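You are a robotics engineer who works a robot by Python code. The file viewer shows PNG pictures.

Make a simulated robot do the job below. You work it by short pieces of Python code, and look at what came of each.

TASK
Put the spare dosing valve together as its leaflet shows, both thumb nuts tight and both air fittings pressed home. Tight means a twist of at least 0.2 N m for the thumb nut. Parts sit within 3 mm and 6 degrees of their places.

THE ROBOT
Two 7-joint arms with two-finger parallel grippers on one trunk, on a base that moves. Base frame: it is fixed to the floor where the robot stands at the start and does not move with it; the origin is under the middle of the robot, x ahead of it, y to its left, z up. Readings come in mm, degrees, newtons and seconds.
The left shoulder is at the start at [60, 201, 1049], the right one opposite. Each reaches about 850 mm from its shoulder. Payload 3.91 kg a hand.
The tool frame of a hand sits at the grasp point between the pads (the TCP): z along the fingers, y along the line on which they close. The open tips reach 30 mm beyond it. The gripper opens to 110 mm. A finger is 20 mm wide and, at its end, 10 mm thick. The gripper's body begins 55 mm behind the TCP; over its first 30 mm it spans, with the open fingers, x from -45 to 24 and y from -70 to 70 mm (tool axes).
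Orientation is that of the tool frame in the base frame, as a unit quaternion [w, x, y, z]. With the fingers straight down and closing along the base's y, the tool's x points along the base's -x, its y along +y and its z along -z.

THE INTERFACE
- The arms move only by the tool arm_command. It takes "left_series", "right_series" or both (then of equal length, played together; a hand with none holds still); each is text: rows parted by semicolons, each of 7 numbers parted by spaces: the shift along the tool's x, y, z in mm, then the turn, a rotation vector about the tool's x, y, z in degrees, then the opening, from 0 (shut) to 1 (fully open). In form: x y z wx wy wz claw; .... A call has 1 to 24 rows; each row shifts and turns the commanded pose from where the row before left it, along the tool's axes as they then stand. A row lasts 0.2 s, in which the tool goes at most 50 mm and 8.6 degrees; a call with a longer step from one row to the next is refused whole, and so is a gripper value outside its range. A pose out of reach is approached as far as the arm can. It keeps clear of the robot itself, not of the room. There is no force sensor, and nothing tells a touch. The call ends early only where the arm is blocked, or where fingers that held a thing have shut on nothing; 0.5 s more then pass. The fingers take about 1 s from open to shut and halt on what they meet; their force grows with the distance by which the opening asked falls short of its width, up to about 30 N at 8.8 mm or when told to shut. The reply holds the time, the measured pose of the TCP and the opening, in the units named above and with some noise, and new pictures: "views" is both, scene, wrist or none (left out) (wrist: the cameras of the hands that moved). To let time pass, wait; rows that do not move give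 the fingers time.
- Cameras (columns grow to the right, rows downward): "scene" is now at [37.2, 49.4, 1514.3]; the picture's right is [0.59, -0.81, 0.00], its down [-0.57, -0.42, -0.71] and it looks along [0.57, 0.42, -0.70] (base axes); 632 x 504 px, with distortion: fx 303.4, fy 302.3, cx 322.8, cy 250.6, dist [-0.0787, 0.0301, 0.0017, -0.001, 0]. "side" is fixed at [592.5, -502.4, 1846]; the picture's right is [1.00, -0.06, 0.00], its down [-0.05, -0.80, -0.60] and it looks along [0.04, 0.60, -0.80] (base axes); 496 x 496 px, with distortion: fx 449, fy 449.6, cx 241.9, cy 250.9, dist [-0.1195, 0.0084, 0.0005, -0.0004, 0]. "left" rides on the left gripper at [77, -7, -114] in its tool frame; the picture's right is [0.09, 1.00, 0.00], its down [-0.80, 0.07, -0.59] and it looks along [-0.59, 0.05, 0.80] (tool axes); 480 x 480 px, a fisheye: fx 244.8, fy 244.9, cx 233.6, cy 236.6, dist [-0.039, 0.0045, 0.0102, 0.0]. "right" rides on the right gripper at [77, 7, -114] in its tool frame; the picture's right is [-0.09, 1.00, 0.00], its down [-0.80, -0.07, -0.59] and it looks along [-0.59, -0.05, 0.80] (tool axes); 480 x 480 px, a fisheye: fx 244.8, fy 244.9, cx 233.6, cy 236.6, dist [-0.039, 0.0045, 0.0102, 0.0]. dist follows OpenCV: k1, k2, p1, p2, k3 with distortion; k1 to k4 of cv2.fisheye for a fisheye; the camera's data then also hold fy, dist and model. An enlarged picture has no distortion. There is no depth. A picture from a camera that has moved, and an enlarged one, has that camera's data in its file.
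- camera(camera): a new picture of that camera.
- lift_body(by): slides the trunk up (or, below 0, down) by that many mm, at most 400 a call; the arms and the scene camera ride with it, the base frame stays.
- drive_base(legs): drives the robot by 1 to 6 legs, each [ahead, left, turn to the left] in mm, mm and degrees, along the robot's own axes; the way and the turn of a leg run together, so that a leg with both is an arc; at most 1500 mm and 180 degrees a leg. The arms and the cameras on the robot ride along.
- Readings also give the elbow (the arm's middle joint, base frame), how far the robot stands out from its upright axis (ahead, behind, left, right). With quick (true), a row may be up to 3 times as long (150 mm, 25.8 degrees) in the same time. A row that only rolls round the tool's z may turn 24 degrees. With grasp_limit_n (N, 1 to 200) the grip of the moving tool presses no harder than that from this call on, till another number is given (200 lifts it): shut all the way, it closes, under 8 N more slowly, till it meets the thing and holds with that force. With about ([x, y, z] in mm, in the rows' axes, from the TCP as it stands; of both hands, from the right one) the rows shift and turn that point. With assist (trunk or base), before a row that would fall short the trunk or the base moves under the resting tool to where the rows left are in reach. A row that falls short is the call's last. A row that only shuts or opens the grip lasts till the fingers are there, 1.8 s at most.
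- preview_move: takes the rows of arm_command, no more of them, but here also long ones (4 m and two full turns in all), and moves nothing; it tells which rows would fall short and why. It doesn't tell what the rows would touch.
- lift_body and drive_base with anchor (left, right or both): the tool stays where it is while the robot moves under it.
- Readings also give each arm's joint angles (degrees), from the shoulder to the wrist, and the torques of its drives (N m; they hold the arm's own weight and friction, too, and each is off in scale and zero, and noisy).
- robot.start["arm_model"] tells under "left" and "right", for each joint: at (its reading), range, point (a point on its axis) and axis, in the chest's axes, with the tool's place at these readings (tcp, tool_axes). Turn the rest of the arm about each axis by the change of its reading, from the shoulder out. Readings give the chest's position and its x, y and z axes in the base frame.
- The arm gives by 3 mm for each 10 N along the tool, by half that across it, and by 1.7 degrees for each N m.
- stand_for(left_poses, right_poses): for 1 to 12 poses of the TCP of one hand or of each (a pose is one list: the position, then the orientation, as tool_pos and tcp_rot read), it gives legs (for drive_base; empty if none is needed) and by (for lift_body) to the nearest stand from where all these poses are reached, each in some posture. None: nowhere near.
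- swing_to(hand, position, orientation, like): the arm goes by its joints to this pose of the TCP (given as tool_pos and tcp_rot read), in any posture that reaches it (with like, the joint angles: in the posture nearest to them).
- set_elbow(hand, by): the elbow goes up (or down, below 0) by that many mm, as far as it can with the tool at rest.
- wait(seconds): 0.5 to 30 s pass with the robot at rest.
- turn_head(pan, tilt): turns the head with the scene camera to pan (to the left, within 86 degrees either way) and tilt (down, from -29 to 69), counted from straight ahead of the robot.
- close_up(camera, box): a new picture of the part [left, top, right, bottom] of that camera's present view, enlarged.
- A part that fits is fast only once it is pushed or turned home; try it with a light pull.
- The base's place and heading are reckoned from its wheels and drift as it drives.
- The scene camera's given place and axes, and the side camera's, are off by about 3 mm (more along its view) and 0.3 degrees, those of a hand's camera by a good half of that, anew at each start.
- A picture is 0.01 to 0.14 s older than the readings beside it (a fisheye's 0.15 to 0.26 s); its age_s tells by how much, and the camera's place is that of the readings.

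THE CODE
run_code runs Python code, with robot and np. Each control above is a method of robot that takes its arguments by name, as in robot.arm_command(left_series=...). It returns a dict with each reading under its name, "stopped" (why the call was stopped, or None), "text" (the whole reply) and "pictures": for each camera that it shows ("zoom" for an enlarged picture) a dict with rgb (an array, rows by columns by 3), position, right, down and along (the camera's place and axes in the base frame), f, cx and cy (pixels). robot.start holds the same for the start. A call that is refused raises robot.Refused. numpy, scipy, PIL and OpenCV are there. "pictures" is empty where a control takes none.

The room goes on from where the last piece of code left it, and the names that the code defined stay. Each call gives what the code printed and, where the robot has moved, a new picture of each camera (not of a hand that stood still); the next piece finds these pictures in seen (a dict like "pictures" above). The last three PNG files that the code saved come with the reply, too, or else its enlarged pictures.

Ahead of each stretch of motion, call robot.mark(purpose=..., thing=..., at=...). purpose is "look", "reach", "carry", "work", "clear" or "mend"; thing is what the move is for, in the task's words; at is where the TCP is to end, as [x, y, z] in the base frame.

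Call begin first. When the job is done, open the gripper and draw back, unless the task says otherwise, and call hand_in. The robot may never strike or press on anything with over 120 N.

Request:
begin()

```text
The code runs in /workdir/runs/start0.
t: 0.0
left_tool_pos: [297.3, 334.1, 1252.8]
left_tcp_rot: [-0.001, -0.001, 1.0, 0.0]
left_grip_width: 110.0
left_joint angles: [16.4, -10.8, 15.8, 82.3, -18.0, 106.9, -6.4]
left_joint torques: [-1.52, -5.36, 1.67, -6.45, 0.0, -0.04, -0.03]
left_elbow: [1.2, 298.0, 1366.3]
right_tool_pos: [304.7, 53.6, 1249.0]
right_tcp_rot: [-0.001, 0.0, 1.0, 0.0]
right_grip_width: 109.8
right_joint angles: [-46.7, 24.8, 16.6, 68.4, -16.4, 105.4, 61.0]
right_joint torques: [-3.53, -9.15, 1.88, -7.17, -0.05, 0.01, 0.05]
right_elbow: [157.3, -209.6, 1371.4]
trunk travel left (down, up): [-493.0, 97.0]
robot x, y, heading: [0.7, 0.9, -0.1]
stands out: [355.0, 287.0, 403.0, 298.0]
chest position: [1.5, 0.5, 1048.9]
chest axes: [[1.0, 0.0, -0.0009], [0.0, 1.0, -0.0008], [0.0009, 0.0008, 1.0]]
head pan, tilt: [36.3, 44.7]
at 0 s; pictures: scene, right, left, side
```

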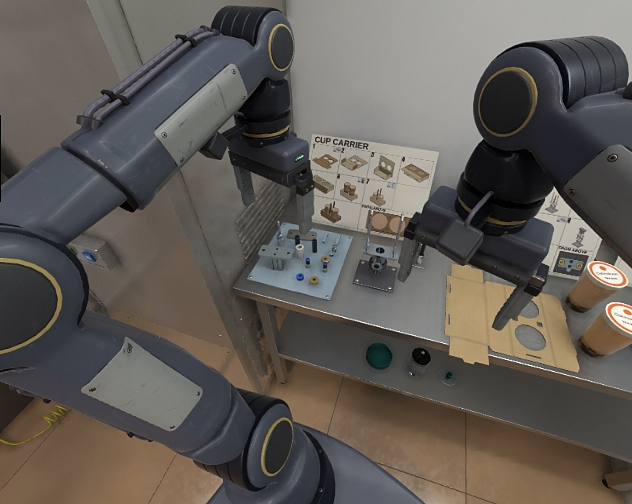

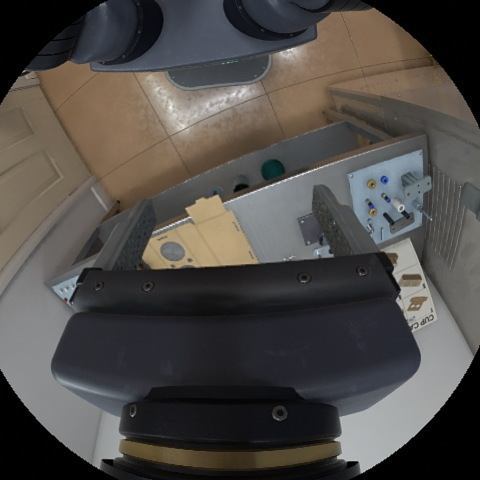

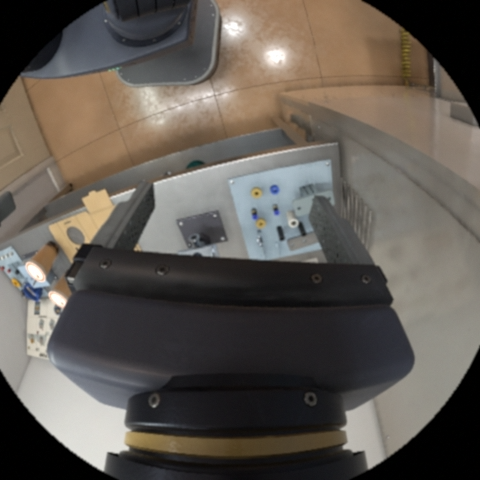

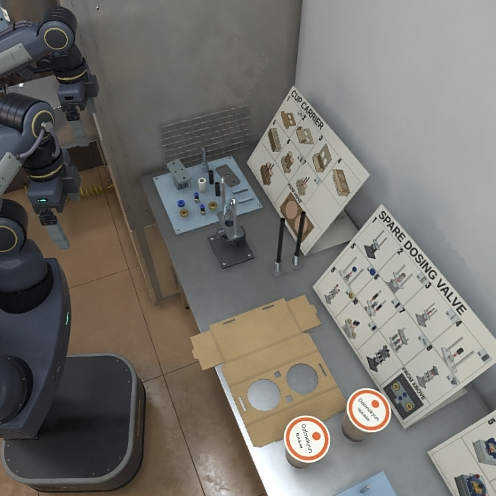

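```python
from PIL import Image
import cv2
def save(p,name):
    Image.fromarray(np.asarray(p['rgb']).astype(np.uint8)).save(name)
def zoom(cam,box,name=None):
    r=robot.close_up(camera=cam,box=box)
    p=r['pictures']['zoom']
    if name: save(p,name)
    return p
z1=zoom('side',[305,195,496,435],'z1.png')
z2=zoom('side',[145,135,285,275],'z2.png')
z3=zoom('scene',[240,195,420,315],'z3.png')
print({k:(v if k!='rgb' else v.shape) for k,v in z1.items()})
print(robot.start.keys())
print(robot.start['arm_model'])
```

```text
{'position': array([ 592.5, -502.4, 1846. ]), 'right': array([ 0.9979, -0.0648,  0.    ]), 'down': array([-0.0519, -0.7991, -0.5989]), 'along': array([ 0.0388,  0.5976, -0.8008]), 'f': 874.4, 'cx': -49.2, 'cy': 113.6, 'age_s': 0.117, 'rgb': (496, 496, 3)}
dict_keys(['stopped', 'text', 't', 'left_tool_pos', 'left_tcp_rot', 'left_grip_width', 'left_joint angles', 'left_joint torques', 'left_elbow', 'right_tool_pos', 'right_tcp_rot', 'right_grip_width', 'right_joint angles', 'right_joint torques', 'right_elbow', 'trunk travel left (down, up)', 'robot x, y, heading', 'stands out', 'chest position', 'chest axes', 'head pan, tilt', 'pictures', 'arm_model'])
{'left': {'at': [16.44, -10.75, 15.77, 82.27, -17.95, 106.94, -6.37], 'range': [[-129.0, 129.0], [-84.0, 118.0], [-147.0, 147.0], [2.0, 152.0], [-164.0, 164.0], [-115.0, 115.0], [-172.0, 172.0]], 'point': [[59.2, 145.5, -150.8], [59.0, 200.6, 0.4], [40.8, 229.6, 95.9], [-1.7, 297.4, 318.5], [93.1, 308.0, 347.7], [294.8, 330.5, 409.7], [294.9, 330.5, 339.7]], 'axis': [[-0.0009, 0.3422, 0.9397], [-0.2827, 0.9012, -0.3284], [0.1798, -0.2865, -0.9411], [-0.016, 0.9557, -0.2941], [-0.9505, -0.1059, -0.2923], [-0.1109, 0.9938, 0.0007], [-0.0008, -0.0008, 1.0]], 'slides': [False, False, False, False, False, False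, False], 'tcp': [295.0, 330.6, 204.7], 'tool_axes': [[-1.0, 0.0, -0.0008], [0.0, 1.0, 0.0008], [0.0008, 0.0008, -1.0]]}, 'right': {'at': [-46.71, 24.76, 16.56, 68.39, -16.43, 105.45, 60.98], 'range': [[-129.0, 129.0], [-84.0, 118.0], [-147.0, 147.0], [2.0, 152.0], [-164.0, 164.0], [-115.0, 115.0], [-172.0, 172.0]], 'point': [[59.2, -146.9, -151.0], [59.0, -202.2, 0.1], [88.1, -204.9, 97.2], [155.8, -211.0, 323.9], [202.5, -126.9, 350.6], [301.7, 51.9, 407.3], [301.7, 52.0, 337.3]], 'axis': [[0.0009, 0.3436, -0.9391], [-0.7281, 0.644, 0.235], [0.2863, -0.0258, 0.9578], [-0.8754, 0.3994, 0.2724], [0.4676, 0.8425, 0.2674], [-0.8744, 0.4853, -0.0001], [0.0006, 0.0009, -1.0]], 'slides': [False, False, False, False, False, False, False], 'tcp': [301.8, 52.1, 202.3], 'tool_axes': [[-1.0, 0.0001, -0.0006], [0.0001, 1.0, 0.0009], [0.0006, 0.0009, -1.0]]}}
at 0 s; pictures: z1.png, z2.png, z3.png
```

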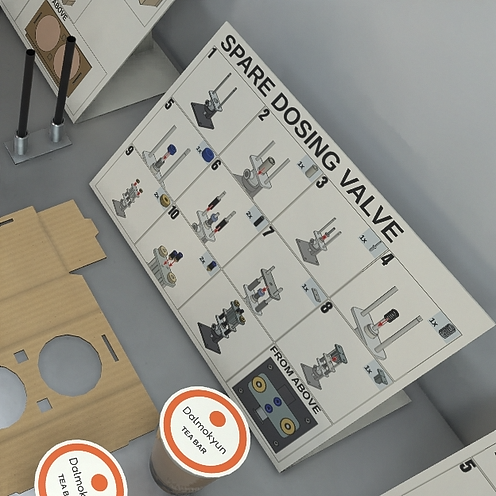

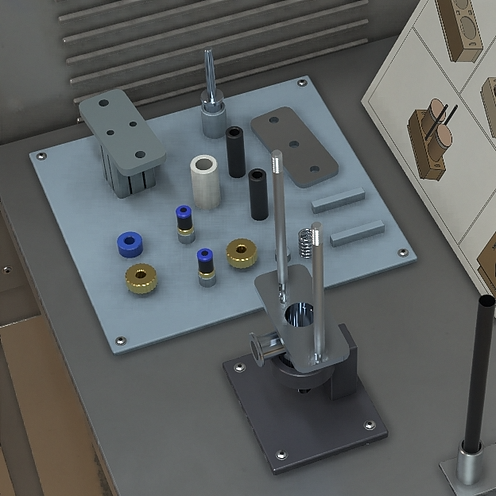

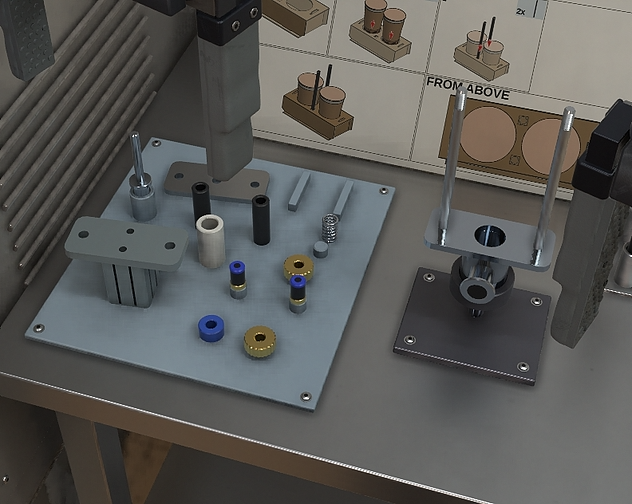

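```python
def ray(p,u,v):
    d=np.array(p['along'])+(u-p['cx'])/p['f']*np.array(p['right'])+(v-p['cy'])/p.get('fy',p['f'])*np.array(p['down'])
    return np.array(p['position'],float),d/np.linalg.norm(d)
def proj(p,X):
    X=np.asarray(X,float)-np.array(p['position'])
    z=X@np.array(p['along'])
    return np.stack([p['cx']+p['f']*(X@np.array(p['right']))/z,p['cy']+p.get('fy',p['f'])*(X@np.array(p['down']))/z],-1)
tiles=[]
for x0 in (305,360,413):
    for y0 in (195,250,305,355):
        tiles.append(zoom('side',[x0,y0,x0+82,y0+82]))
# mosaic in z1's frame with homography to leaflet
src=np.float32([[223,22],[500,329],[278,477],[90,186]])
W,H=1800,1600
dst=np.float32([[0,0],[W,0],[W,H],[0,H]])
Hm=cv2.getPerspectiveTransform(dst,src)
uu,vv=np.meshgrid(np.arange(W),np.arange(H))
q=np.stack([uu,vv,np.ones_like(uu)],-1)@Hm.T
q=q[...,:2]/q[...,2:]
xn=(q[...,0]-z1['cx'])/z1['f'];yn=(q[...,1]-z1['cy'])/z1['f']
acc=np.zeros((H,W,3));ws=np.zeros((H,W))
for t in tiles:
    print(t['f'],t['cx'],t['cy'],t['along'])
    mx=(t['cx']+t['f']*xn).astype(np.float32);my=(t['cy']+t['f']*yn).astype(np.float32)
    im=cv2.remap(t['rgb'],mx,my,cv2.INTER_CUBIC)
    w=((mx>2)&(mx<493)&(my>2)&(my<493)).astype(float)
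    acc+=im*w[...,None];ws+=w
leaf=(acc/np.maximum(ws,1)[...,None]).astype(np.uint8)
Image.fromarray(leaf).save('leaf.png')
```

```text
2649.3 -373.3 337.3 [ 0.0388  0.5976 -0.8008]
2640.9 -372.1 8.3 [ 0.0388  0.5976 -0.8008]
2607.6 -368.0 -314.0 [ 0.0388  0.5976 -0.8008]
2543.5 -358.4 -594.2 [ 0.0388  0.5976 -0.8008]
2572.4 -682.7 335.8 [ 0.0388  0.5976 -0.8008]
2559.2 -679.2 13.2 [ 0.0388  0.5976 -0.8008]
2517.7 -669.1 -300.4 [ 0.0388  0.5976 -0.8008]
2470.1 -659.9 -578.5 [ 0.0388  0.5976 -0.8008]
2467.6 -958.1 333.9 [ 0.0388  0.5976 -0.8008]
2453.0 -952.4 19.3 [ 0.0388  0.5976 -0.8008]
2400.8 -933.6 -282.9 [ 0.0388  0.5976 -0.8008]
2341.9 -915.4 -547.6 [ 0.0388  0.5976 -0.8008]
at 0 s; pictures: leaf.png
```

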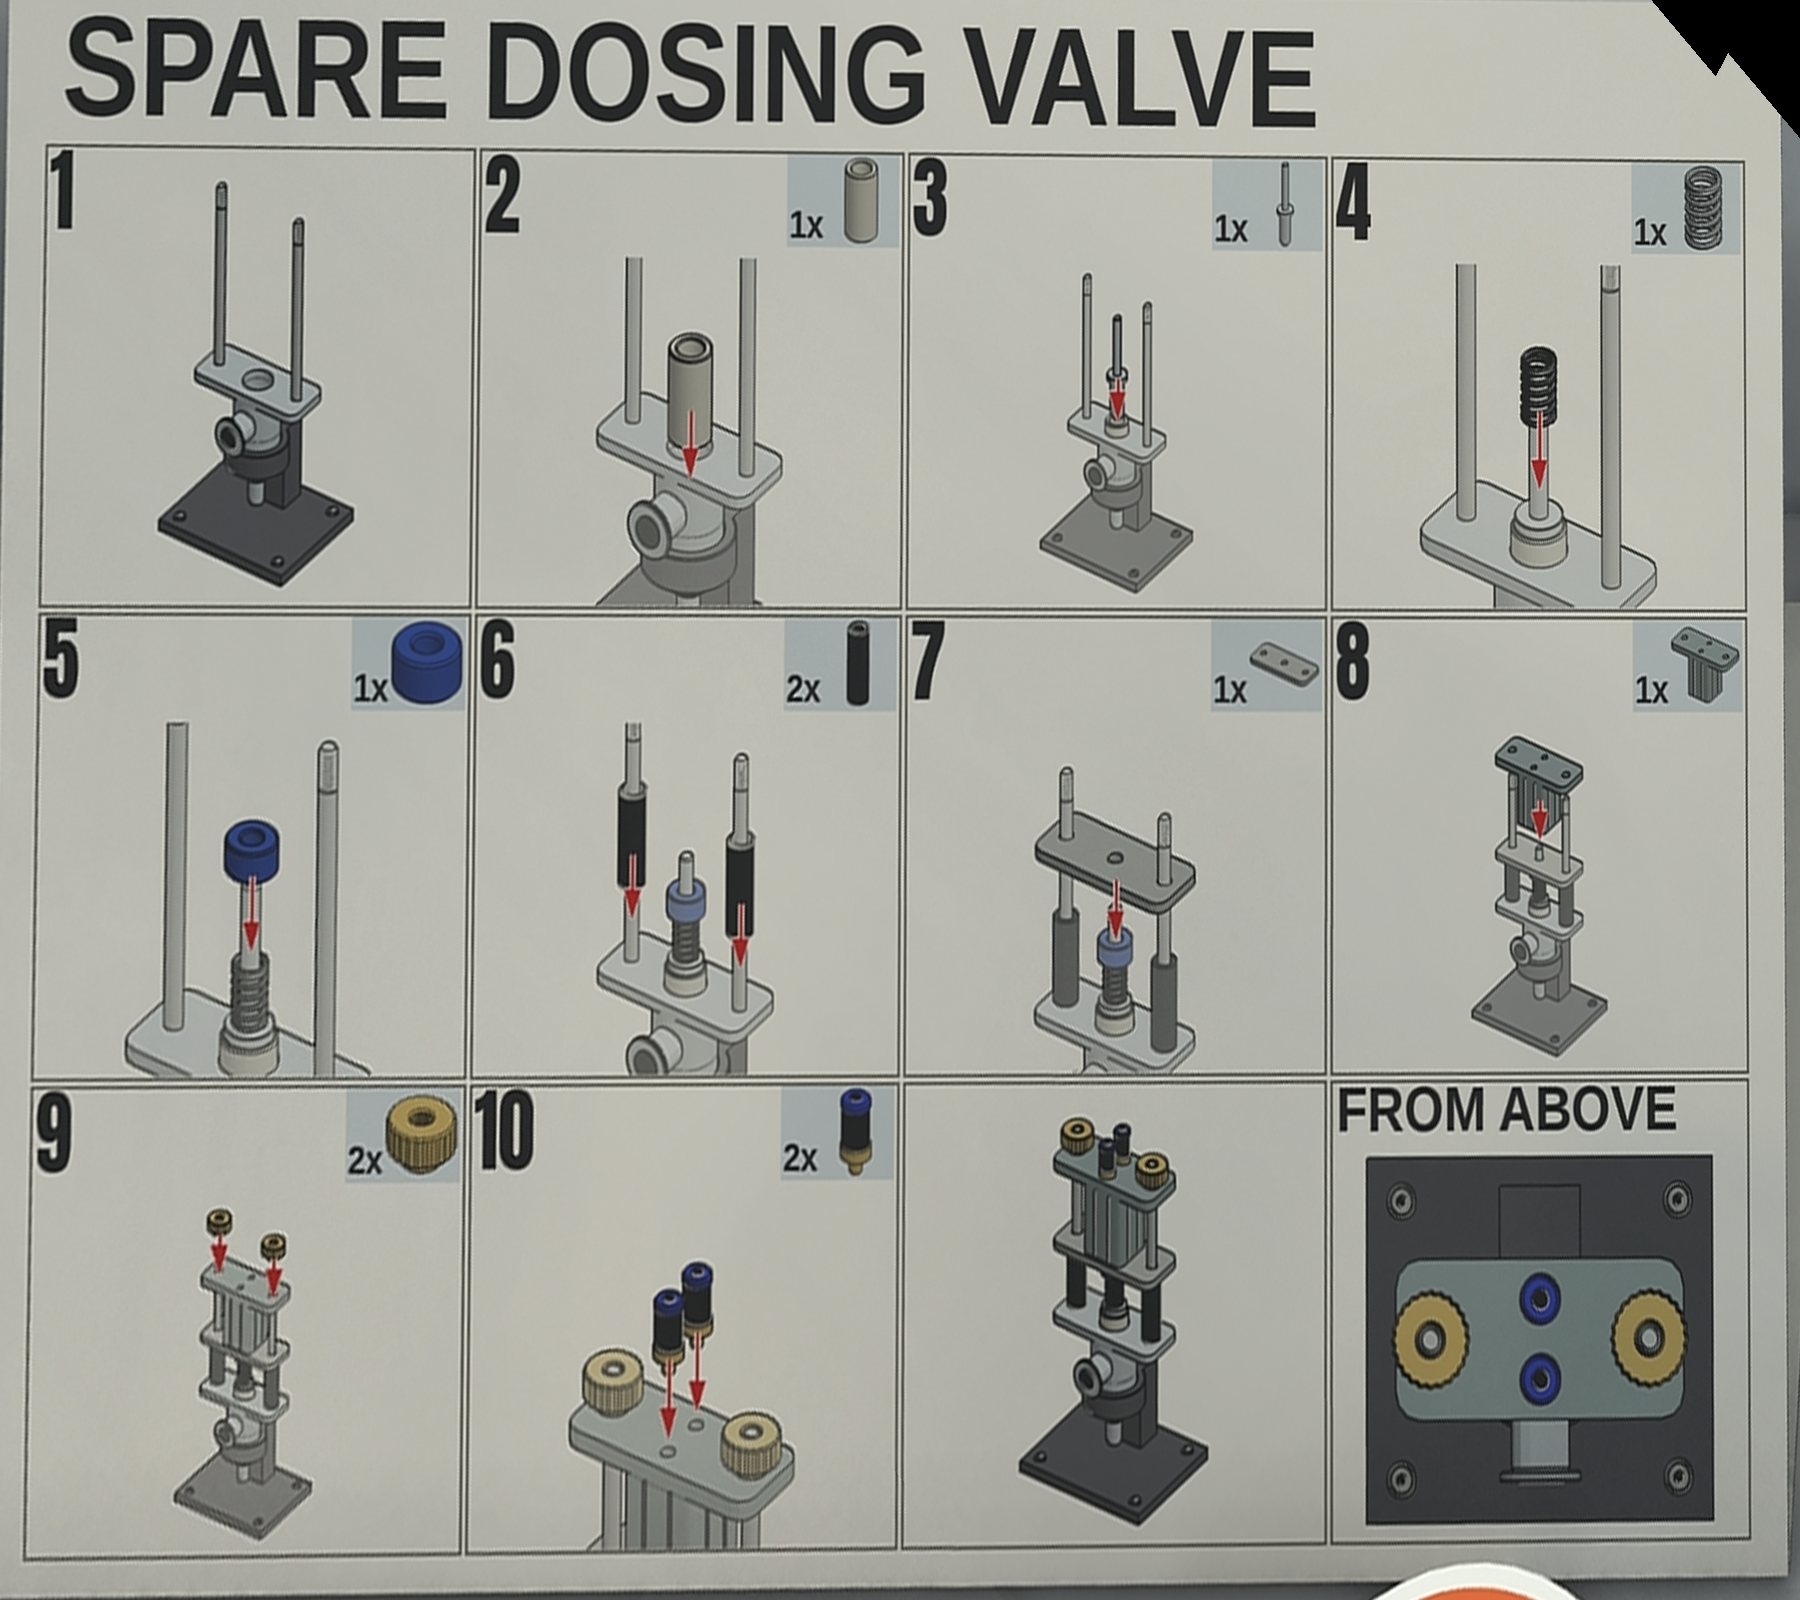

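```python
def mosaic(cam,box,name=None,tile=None,scale=1.0):
    # stitched 6x enlargements
    Wc={'side':496,'scene':632,'left':480,'right':480}[cam]; Hc={'side':496,'scene':504,'left':480,'right':480}[cam]
    tw=int(Wc/6)+1; th=int(Hc/6)+1
    x0,y0,x1,y1=box
    nx=max(1,int(np.ceil((x1-x0-tw)/(tw*0.85)))+1); ny=max(1,int(np.ceil((y1-y0-th)/(th*0.85)))+1)
    ts=[]
    for x in np.linspace(x0,max(x0,x1-tw),nx):
        for y in np.linspace(y0,max(y0,y1-th),ny):
            ts.append(zoom(cam,[int(x),int(y),int(x)+tw,int(y)+th]))
    f=ts[0]['f']*scale
    xs=[];ys=[]
    for t in ts:
        h,w=t['rgb'].shape[:2]
        xs+=[(0-t['cx'])/t['f'],(w-1-t['cx'])/t['f']];ys+=[(0-t['cy'])/t['f'],(h-1-t['cy'])/t['f']]
    cx=-min(xs)*f;cy=-min(ys)*f
    W=int((max(xs)-min(xs))*f);H=int((max(ys)-min(ys))*f)
    uu,vv=np.meshgrid(np.arange(W),np.arange(H))
    xn=(uu-cx)/f;yn=(vv-cy)/f
    acc=np.zeros((H,W,3));ws=np.zeros((H,W))
    for t in ts:
        h,w=t['rgb'].shape[:2]
        mx=(t['cx']+t['f']*xn).astype(np.float32);my=(t['cy']+t['f']*yn).astype(np.float32)
        im=cv2.remap(t['rgb'],mx,my,cv2.INTER_CUBIC,borderMode=cv2.BORDER_REPLICATE)
        wt=((mx>1)&(mx<w-2)&(my>1)&(my<h-2)).astype(float)
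        acc+=im*wt[...,None];ws+=wt
    p=dict(ts[0]);p['rgb']=(acc/np.maximum(ws,1)[...,None]).astype(np.uint8);p['f']=f;p['cx']=cx;p['cy']=cy
    if name: save(p,name)
    return p
mS=mosaic('side',[148,138,272,272],'mS.png',scale=2)
mC=mosaic('scene',[245,200,415,305],'mC.png',scale=2)
for p in (mS,mC): print({k:(v if k!='rgb' else v.shape) for k,v in p.items()})
zl=zoom('left',[170,150,340,280],'zl.png')
print({k:(v if k!='rgb' else v.shape) for k,v in zl.items()})
print({k:(v if k!='rgb' else v.shape) for k,v in robot.start['pictures']['left'].items()})
```

```text
{'position': array([ 592.5, -502.4, 1846. ]), 'right': array([ 0.9979, -0.0648,  0.    ]), 'down': array([-0.0519, -0.7991, -0.5989]), 'along': array([ 0.0388,  0.5976, -0.8008]), 'f': 5276.2, 'cx': 1118.8, 'cy': 1342.8, 'age_s': 0.117, 'rgb': (1591, 1475, 3)}
{'position': array([  37.2,   49.4, 1514.3]), 'right': array([ 5.916e-01, -8.063e-01,  1.000e-04]), 'down': array([-0.5675, -0.4164, -0.7103]), 'along': array([ 0.5728,  0.4202, -0.7039]), 'f': 3560.8, 'cx': 925.4, 'cy': 603.2296112676056, 'age_s': 0.103, 'rgb': (1247, 2023, 3)}
{'position': array([ 219.7,  325.6, 1367.6]), 'right': array([-8.760e-02,  9.961e-01, -2.000e-04]), 'down': array([0.8013, 0.0706, 0.5941]), 'along': array([ 0.5918,  0.0519, -0.8044]), 'f': 619.8, 'cx': 173.7, 'cy': 304.4, 'age_s': 0.213, 'rgb': (480, 480, 3)}
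{'position': array([ 219.7,  325.6, 1367.6]), 'right': array([-8.760e-02,  9.961e-01, -2.000e-04]), 'down': array([0.8013, 0.0706, 0.5941]), 'along': array([ 0.5918,  0.0519, -0.8044]), 'f': 244.8, 'cx': 233.6, 'cy': 236.6, 'fy': 244.9, 'dist': array([-0.039 ,  0.0045,  0.0102,  0.    ]), 'model': 'fisheye', 'age_s': 0.213, 'rgb': (480, 480, 3)}
at 0 s; pictures: mS.png, zl.png
```

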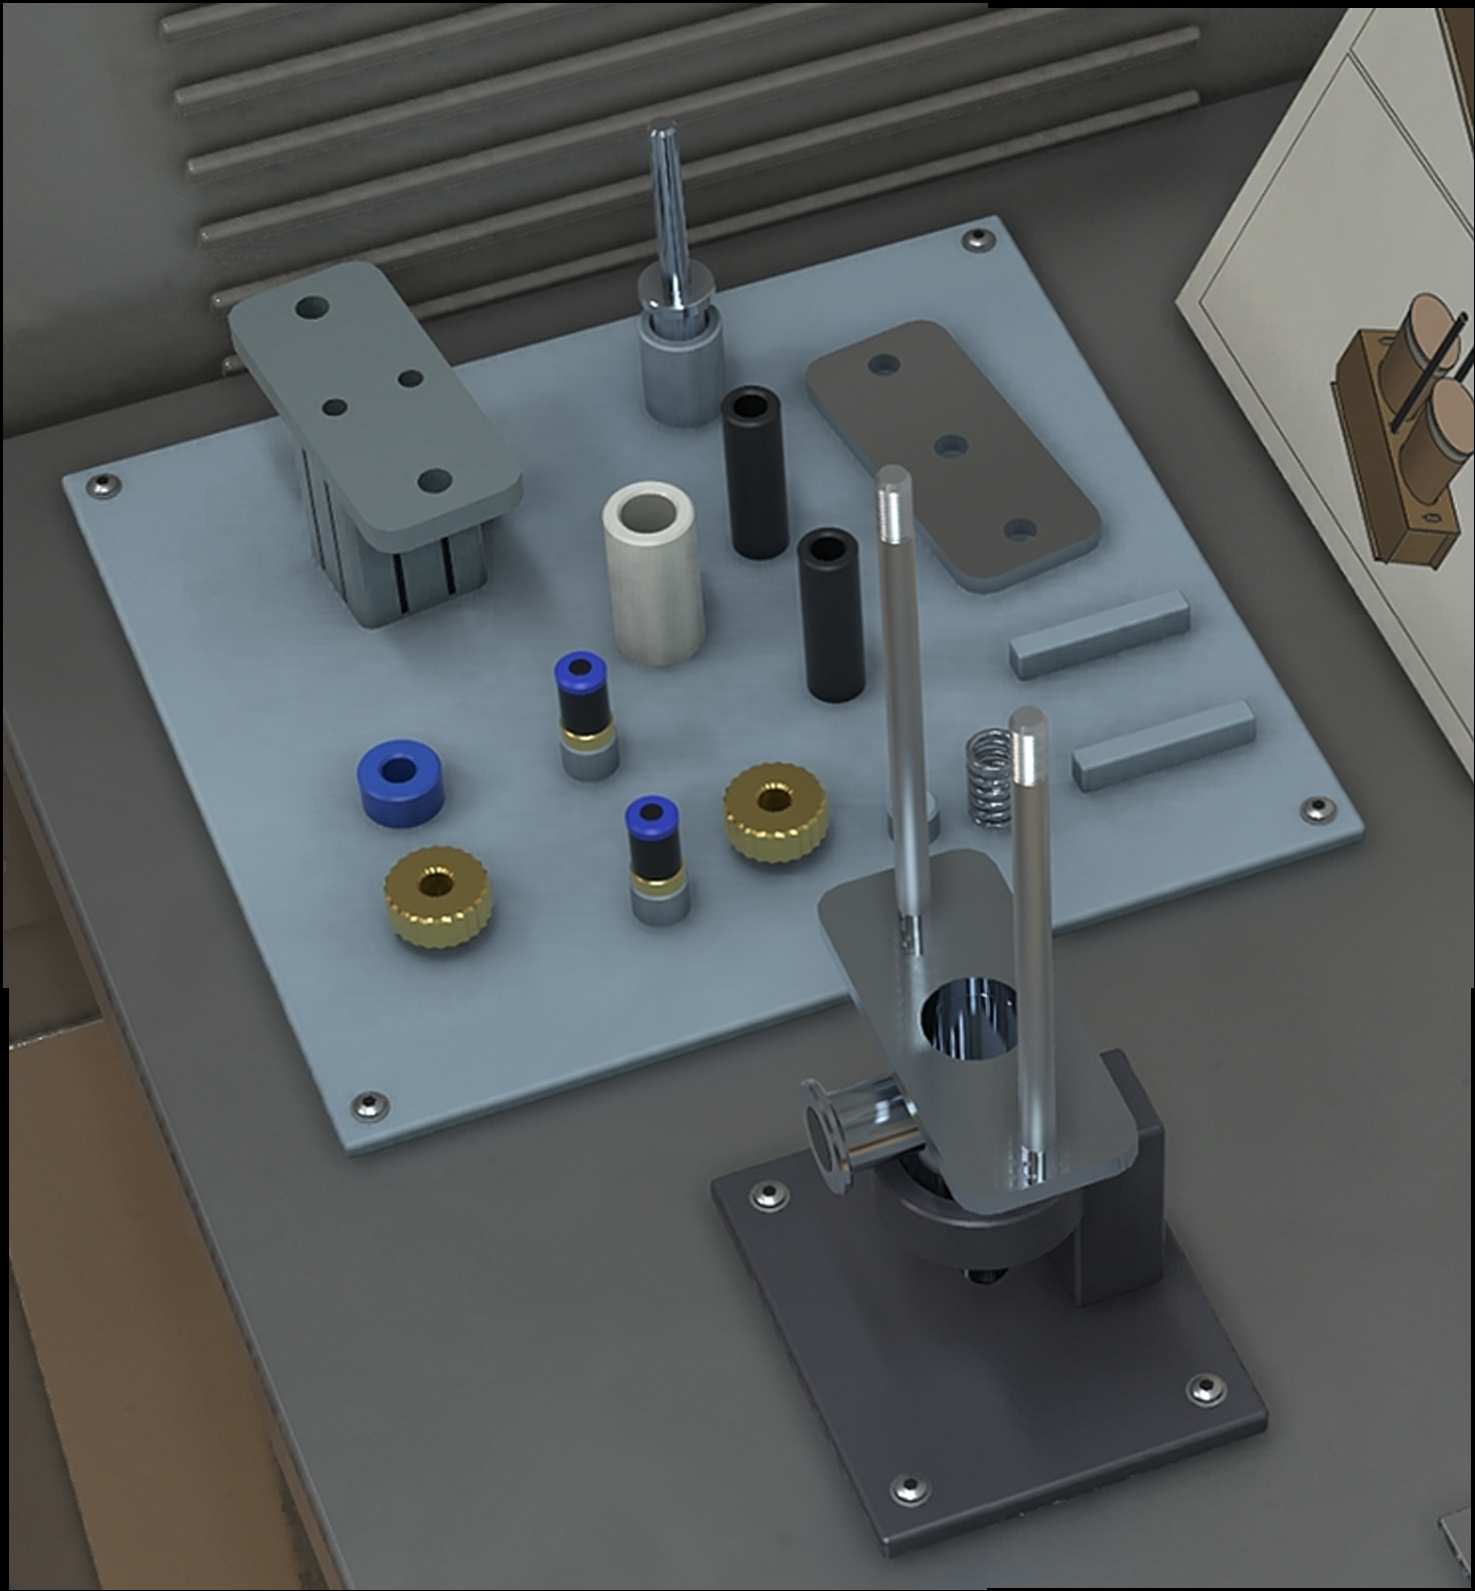

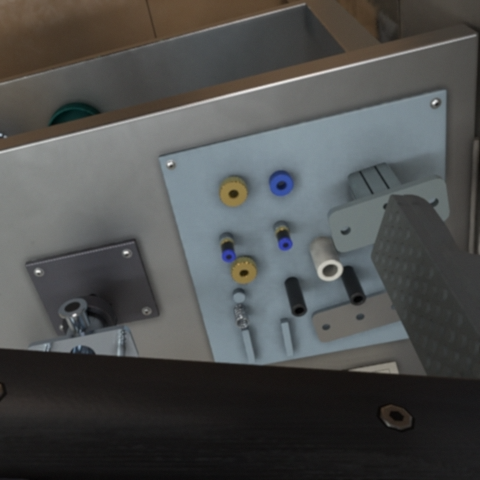

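View /workdir/runs/start0/mC.png

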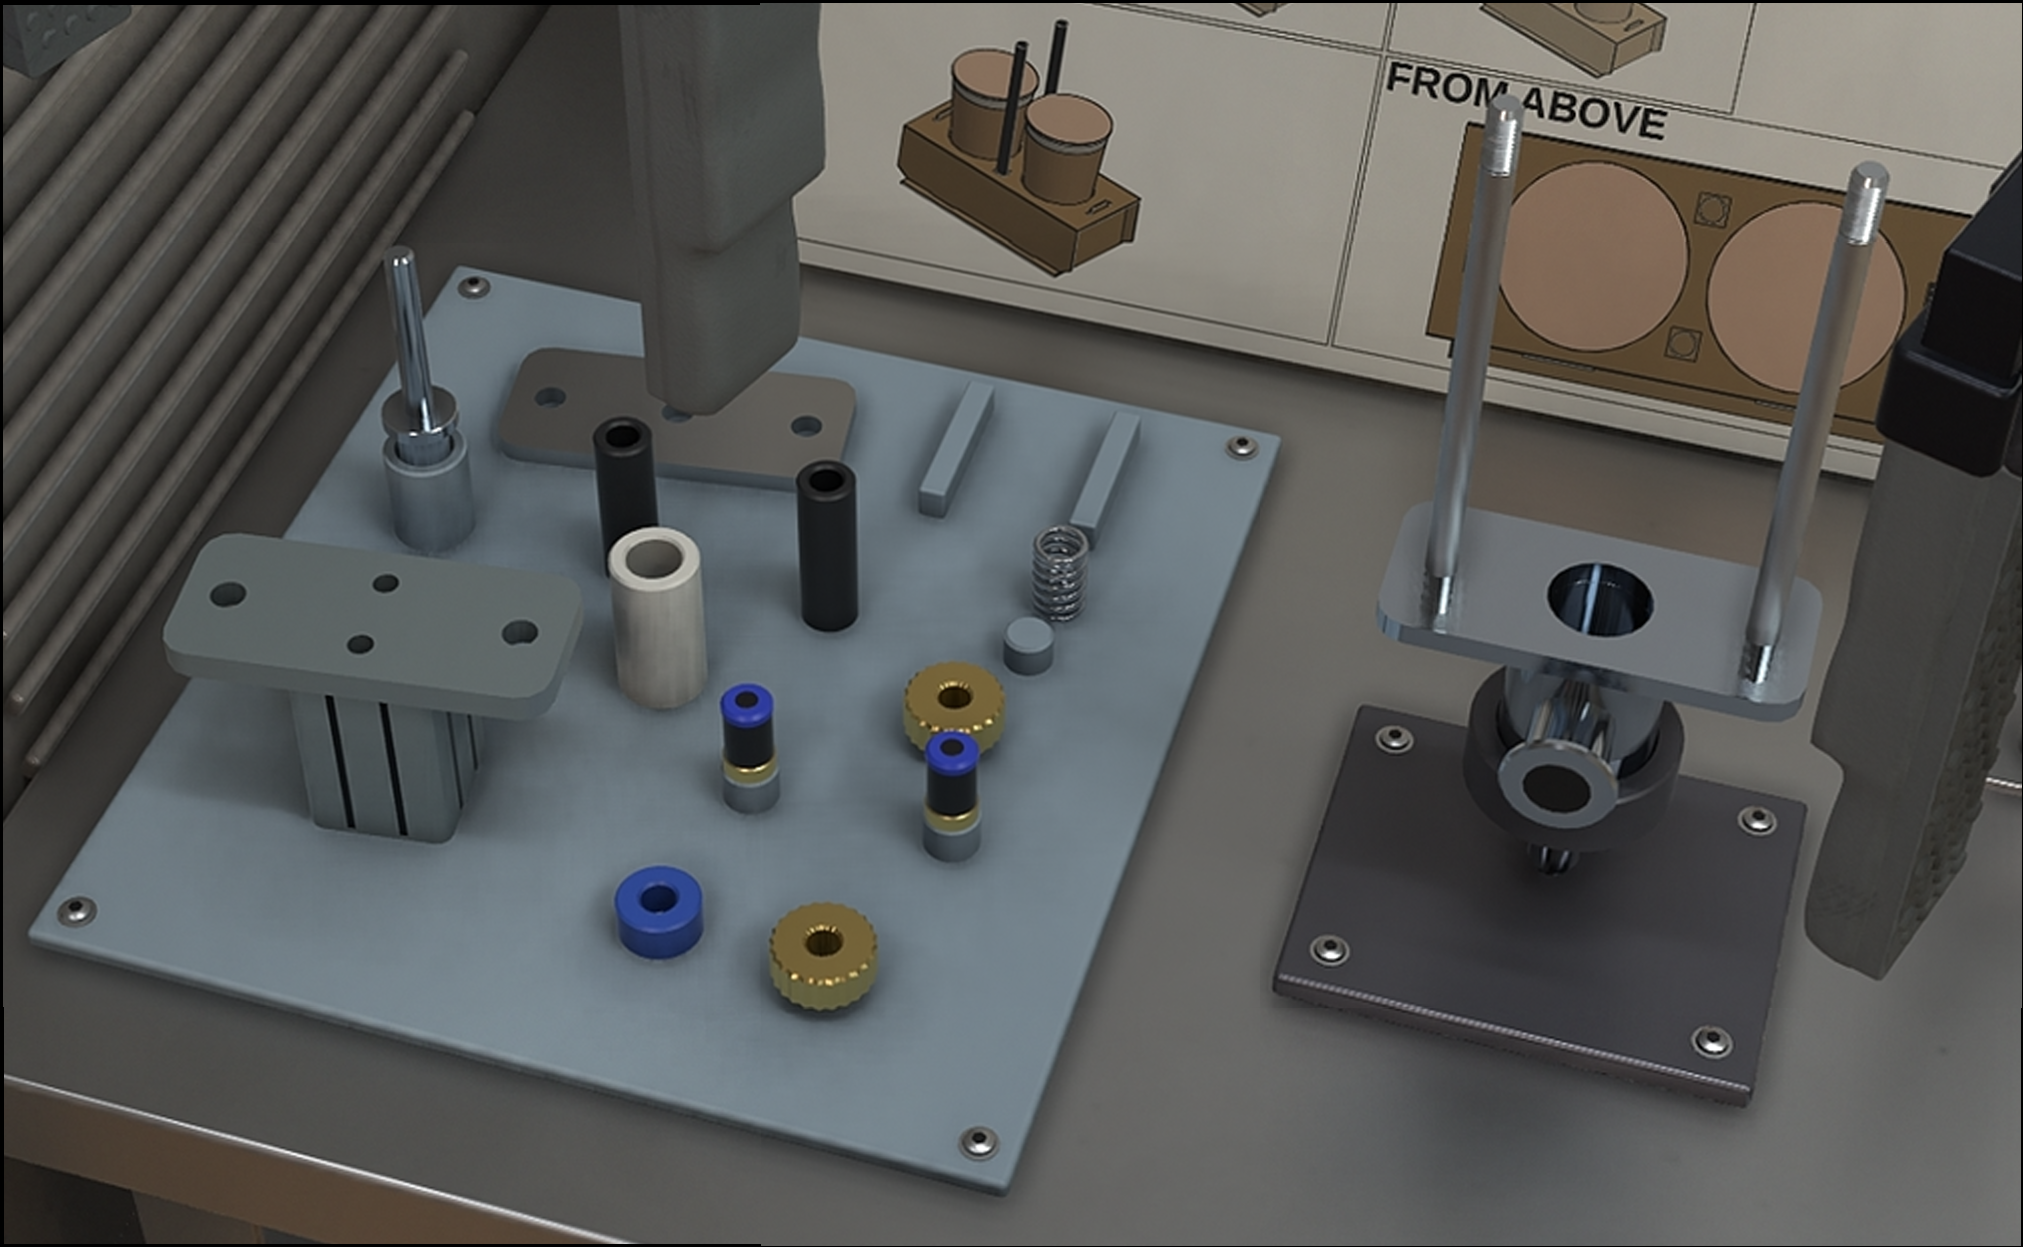

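```python
mL=mosaic('left',[172,150,338,268],'mL.png',scale=1.5)
mR=mosaic('right',[290,140,440,262],'mR.png',scale=1.5)
for p in (mL,mR): print({k:(v if k!='rgb' else v.shape) for k,v in p.items()})
```

```text
{'position': array([ 219.7,  325.6, 1367.6]), 'right': array([-8.760e-02,  9.961e-01, -2.000e-04]), 'down': array([0.8013, 0.0706, 0.5941]), 'along': array([ 0.5918,  0.0519, -0.8044]), 'f': 2011.3500000000001, 'cx': 548.0999999999999, 'cy': 815.021865924492, 'age_s': 0.213, 'rgb': (1102, 1518, 3)}
{'position': array([ 226.6,   61.1, 1365.6]), 'right': array([ 8.820e-02,  9.961e-01, -9.000e-04]), 'down': array([ 0.8012, -0.0705,  0.5942]), 'along': array([ 0.5919, -0.0532, -0.8043]), 'f': 1597.9499999999998, 'cx': -376.6914144050104, 'cy': 1098.2377208480564, 'age_s': 0.191, 'rgb': (1457, 1661, 3)}
at 0 s; pictures: mL.png, mR.png
```

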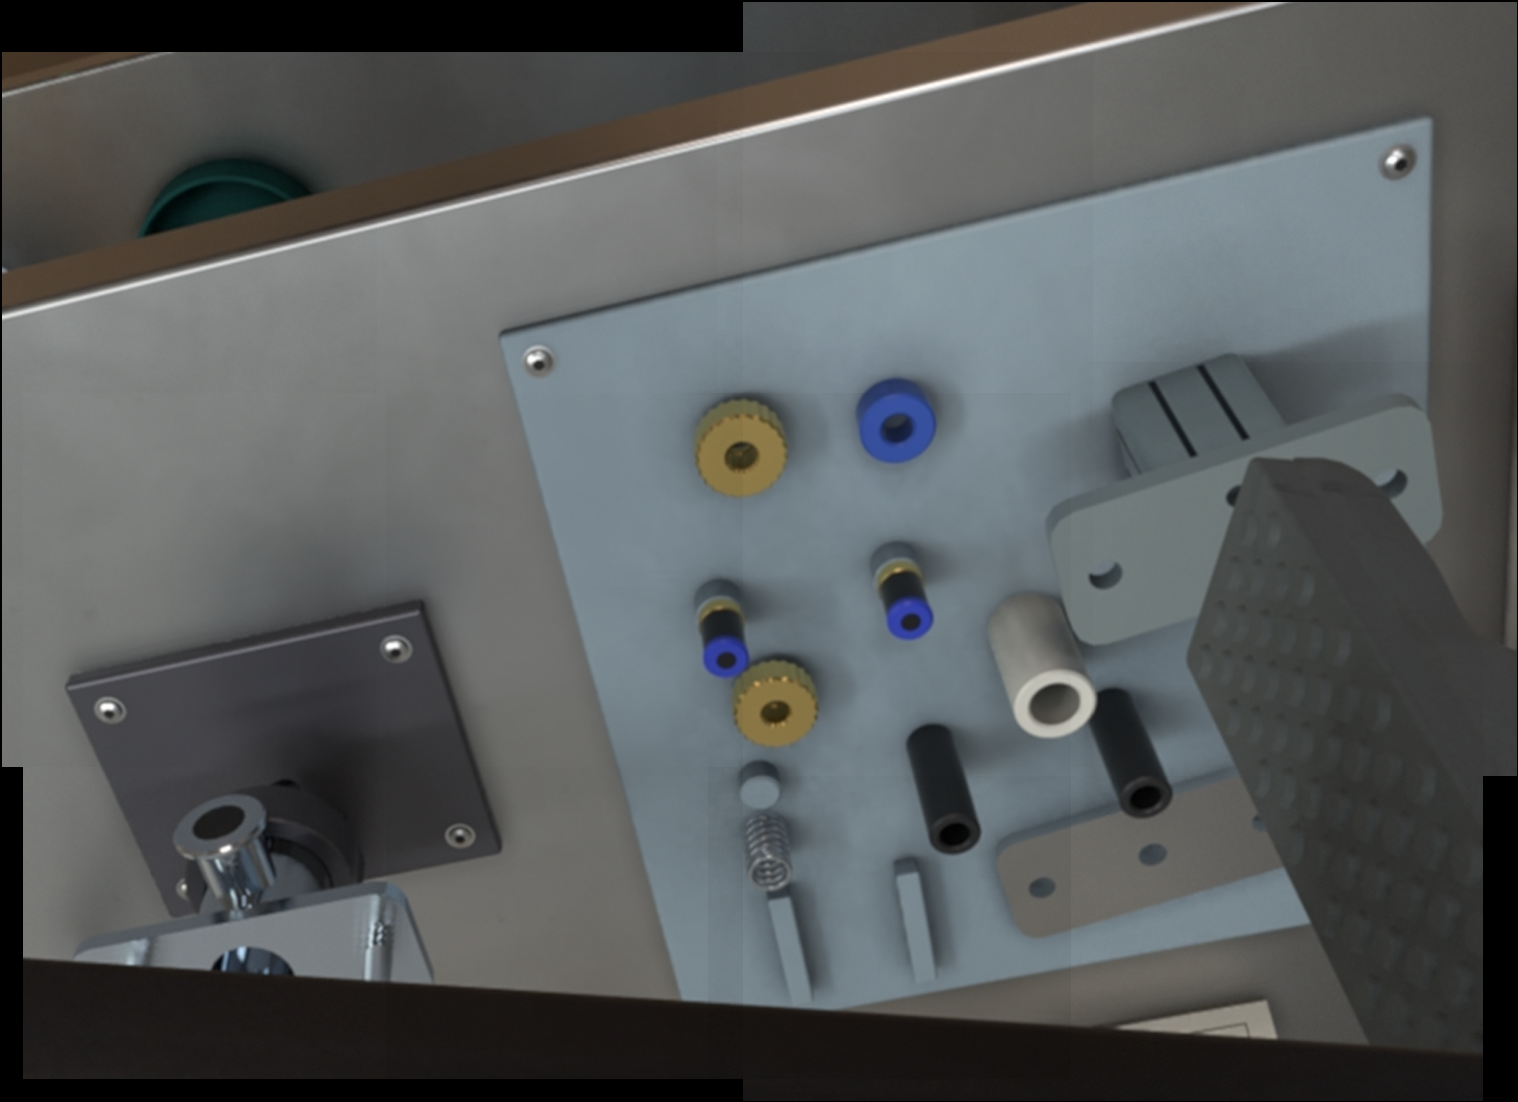

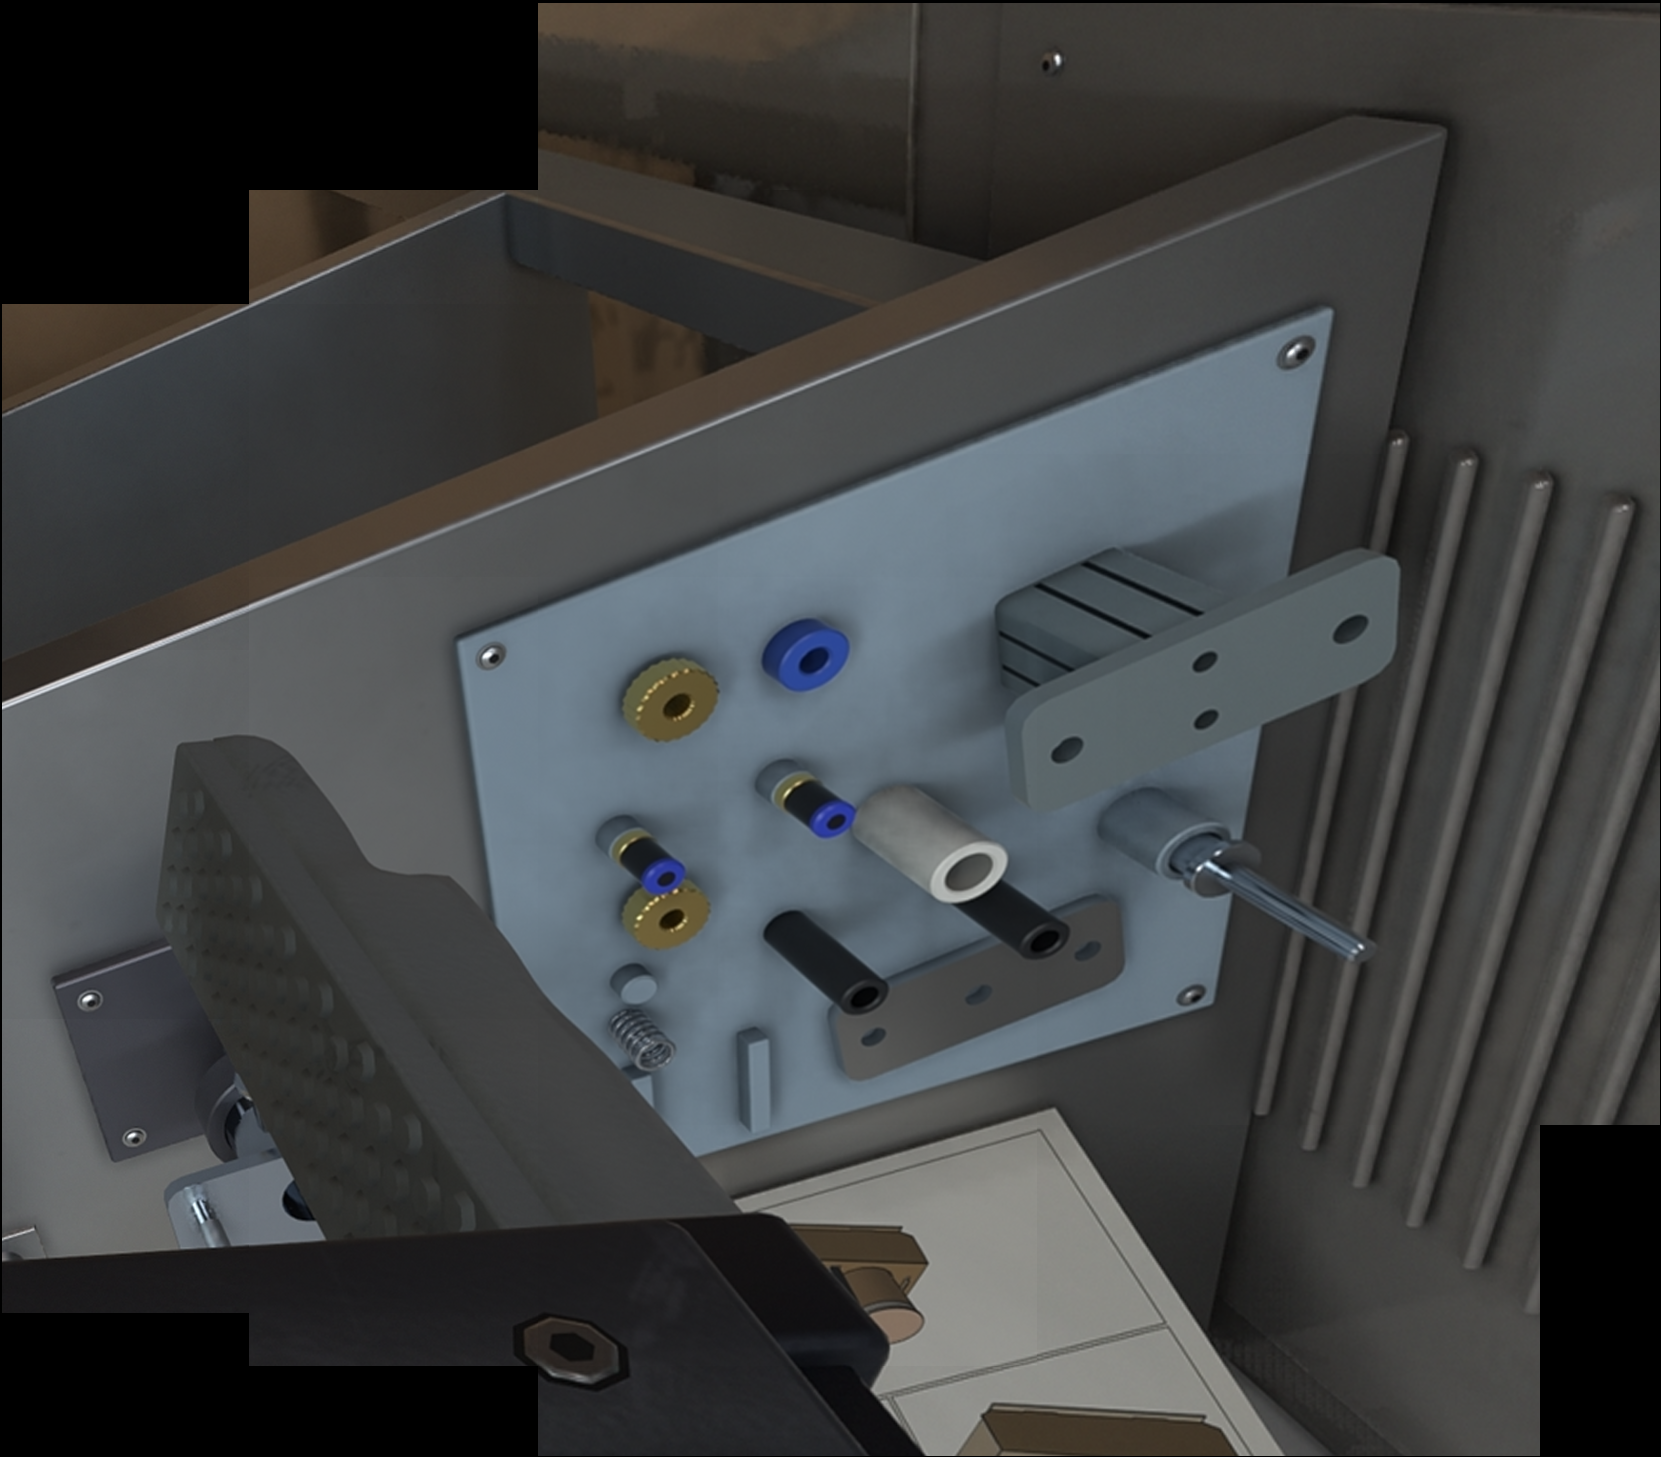

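```python
from scipy.optimize import least_squares
from scipy.spatial.transform import Rotation as Rot
np.set_printoptions(precision=2,suppress=True,linewidth=160)
obs={
'tFR':dict(S=(369,1102),C=(979,1139),L=(539,364),R=(493,658)),
'tFL':dict(S=(103,482),C=(75,908),L=(1401,163),R=(1301,354)),
'tBL':dict(S=(978,236),C=(473,284),R=(1194,996)),
'tBR':dict(S=(1318,805),C=(1242,443)),
'bFL':dict(S=(769,1191),C=(1330,946),L=(396,651)),
'bFR':dict(S=(910,1485),C=(1713,1038),L=(109,713),R=(91,1001)),
'bBR':dict(S=(1206,1385),C=(1758,817),R=(135,1138)),
'bBL':dict(C=(1395,736),L=(460,837)),
'nut1':dict(S=(436,882),C=(824,941),L=(741,456),R=(678,706)),
'nut2':dict(S=(774,797),C=(955,697),L=(776,712),R=(673,919)),
'blue':dict(S=(398,769),C=(658,898),L=(897,428),R=(814,660)),
'fit1':dict(S=(580,667),C=(747,699),L=(911,621),R=(836,821)),
'fit2':dict(S=(651,812),C=(952,747),L=(726,660),R=(666,878)),
'sleeve':dict(S=(648,513),C=(654,557),L=(1055,704),R=(970,872)),
'sp1':dict(S=(751,405),C=(622,435),L=(1146,797),R=(1045,937)),
'sp2':dict(S=(828,547),C=(826,480),L=(956,833),R=(864,994)),
'needle':dict(S=(662,124),C=(399,253),R=(1362,950)),
'cylL':dict(S=(311,307),C=(227,594),R=(1350,628)),
'cylR':dict(S=(434,480),C=(519,632),L=(1105,574),R=(1067,749)),
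'cylF':dict(S=(334,407),C=(360,644),R=(1205,661)),
'cylB':dict(S=(410,378),C=(385,583),R=(1206,719)),
'plL':dict(S=(883,365),C=(549,397),R=(1087,950)),
'plM':dict(S=(950,446),L=(1153,854),R=(978,994)),
'plR':dict(S=(1019,529),C=(806,426),L=(1042,887),R=(873,1036)),
'spring':dict(S=(992,748),C=(1061,545),L=(770,873),R=(655,1053)),
'rodL':dict(S=(892,474),C=(1505,103)),
'rodR':dict(S=(1028,717),C=(1870,171)),
'bore':dict(S=(973,1018),C=(1600,599)),
}
cams=dict(S=mS,C=mC,L=mL,R=mR)
def axes(p):
    M=np.stack([p['right'],p['down'],p['along']],1).astype(float)
    U,_,Vt=np.linalg.svd(M);return U@Vt
def adj(p,d):
    q=dict(p);M=Rot.from_rotvec(np.radians(d[3:6])).as_matrix()@axes(p)
    q['position']=np.array(p['position'])+d[:3];q['right'],q['down'],q['along']=M.T
    return q
def tri(lst):
    A=np.zeros((3,3));b=np.zeros(3)
    rs=[ray(p,*uv) for p,uv in lst]
    for o,d in rs:
        M=np.eye(3)-np.outer(d,d);A+=M;b+=M@o
    X=np.linalg.solve(A,b)
    return X,[np.linalg.norm(np.cross(X-o,d)) for o,d in rs]
names=list(obs)
X0=np.array([tri([(cams[c],uv) for c,uv in obs[n].items()])[0] for n in names])
sig=dict(S=(3,.3),C=(3,.3),L=(1.7,.2),R=(1.7,.2))
def res(x):
    r=[];cs={}
    for i,c in enumerate('SCLR'):
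        d=x[6*i:6*i+6];cs[c]=adj(cams[c],d);r+=list(d[:3]/sig[c][0])+list(d[3:]/sig[c][1])
    P=dict(zip(names,x[24:].reshape(-1,3)))
    for n in names:
        for c,uv in obs[n].items(): r+=list((proj(cs[c],P[n])-uv)/1.0)
    for grp in (['tFR','tFL','tBL','tBR'],['bFL','bFR','bBR','bBL'],['rodL','rodR'],['nut1','nut2'],['sp1','sp2'],['fit1','fit2']):
        zs=np.array([P[g][2] for g in grp]);r+=list((zs-zs.mean())/0.1)
    return np.array(r)
s=least_squares(res,np.r_[np.zeros(24),X0.ravel()])
print(s.cost,s.x[:24].reshape(4,6))
P=dict(zip(names,s.x[24:].reshape(-1,3)))
cs={c:adj(cams[c],s.x[6*i:6*i+6]) for i,c in enumerate('SCLR')}
for n in names: print(n,P[n],{c:round(float(np.linalg.norm(proj(cs[c],P[n])-uv)),1) for c,uv in obs[n].items()})
for a,b in (('rodL','rodR'),('cylL','cylR'),('plL','plR'),('tFL','tFR'),('bFL','bFR'),('cylB','cylF'),('tBL','tFL')):
    d=P[a]-P[b];print(a,b,np.linalg.norm(d),np.degrees(np.arctan2(d[1],d[0])))
```

```text
23.56955102783398 [[ 0.49 -0.6  -1.09  0.03  0.18  0.02]
 [ 0.44 -1.1   2.6  -0.02 -0.    0.22]
 [ 0.38 -0.39  0.37 -0.04 -0.05 -0.09]
 [-0.68  0.94 -0.85 -0.05 -0.02 -0.02]]
tFR [457.44 342.54 829.48] {'S': 0.5, 'C': 0.7, 'L': 0.5, 'R': 1.1}
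tFL [380.02 568.28 829.46] {'S': 0.6, 'C': 1.0, 'L': 0.7, 'R': 0.8}
tBL [624.14 651.54 829.47] {'S': 0.2, 'C': 0.3, 'R': 0.5}
tBR [701.84 426.28 829.49] {'S': 0.3, 'C': 0.4}
bFL [556.12 306.07 831.41] {'S': 0.1, 'C': 0.2, 'L': 0.3}
bFR [587.04 215.62 831.41] {'S': 0.2, 'C': 0.8, 'L': 0.7, 'R': 0.5}
bBR [658.59 240.09 831.4 ] {'S': 0.3, 'C': 0.5, 'R': 0.7}
bBL [627.35 330.31 831.41] {'C': 0.3, 'L': 0.3}
nut1 [474.67 402.28 843.3 ] {'S': 0.5, 'C': 0.3, 'L': 0.6, 'R': 0.3}
nut2 [560.92 425.63 843.29] {'S': 0.9, 'C': 1.3, 'L': 0.6, 'R': 0.6}
blue [463.84 446.1  839.16] {'S': 0.1, 'C': 0.4, 'L': 0.3, 'R': 0.3}
fit1 [513.04 456.09 863.3 ] {'S': 0.3, 'C': 0.5, 'L': 0.7, 'R': 0.3}
fit2 [530.73 404.36 863.31] {'S': 0.2, 'C': 0.3, 'L': 0.1, 'R': 0.4}
sleeve [531.7  501.39 872.87] {'S': 1.0, 'C': 0.4, 'L': 0.4, 'R': 1.1}
sp1 [559.47 535.28 877.01] {'S': 0.6, 'C': 1.2, 'L': 0.8, 'R': 2.5}
sp2 [578.15 480.78 877.  ] {'S': 1.1, 'C': 0.8, 'L': 0.6, 'R': 1.4}
needle [540.23 591.66 925.1 ] {'S': 1.1, 'C': 1.0, 'R': 1.8}
cylL [444.55 566.62 890.23] {'S': 0.2, 'C': 0.3, 'R': 0.3}
cylR [477.92 498.79 890.36] {'S': 0.1, 'C': 0.7, 'L': 0.5, 'R': 0.2}
cylF [451.52 528.   890.15] {'S': 0.2, 'C': 0.3, 'R': 0.6}
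cylB [471.16 537.65 890.16] {'S': 0.3, 'C': 0.3, 'R': 0.7}
plL [595.18 595.64 833.7 ] {'S': 0.7, 'C': 0.8, 'R': 0.6}
plM [612.3  561.85 833.91] {'S': 0.5, 'L': 0.4, 'R': 0.6}
plR [629.39 528.22 834.  ] {'S': 0.1, 'C': 0.2, 'L': 0.1, 'R': 0.5}
spring [617.65 431.59 851.23] {'S': 0.6, 'C': 1.0, 'L': 1.3, 'R': 0.7}
rodL [ 595.3   309.59 1066.04] {'S': 0.3, 'C': 0.4}
rodR [ 619.95  237.87 1066.  ] {'S': 0.3, 'C': 0.3}
bore [607.19 273.16 931.72] {'S': 0.6, 'C': 0.6}
rodL rodR 75.8326407543378 108.96708346935665
cylL cylR 75.59656722942752 116.19706284108655
plL plR 75.60785432697324 116.90832237550187
tFL tFR 238.65042447125361 108.9308647983289
bFL bFR 95.58810145833131 108.87646097883936
cylB cylF 21.884520688190648 26.165245347903323
tBL tFL 257.93237782065603 18.83173205613973
at 0 s; pictures: none, as the robot has not moved
```

```python
g1=mosaic('scene',[215,75,335,250],'g1.png',scale=1)
g2=mosaic('scene',[385,140,570,340],None,scale=1)
g3=mosaic('side',[10,30,125,260],None,scale=1)
save(g1,'g1.png');save(g2,'g2.png');save(g3,'g3.png')
```

```text
at 0 s; pictures: g1.png, g2.png, g3.png
```

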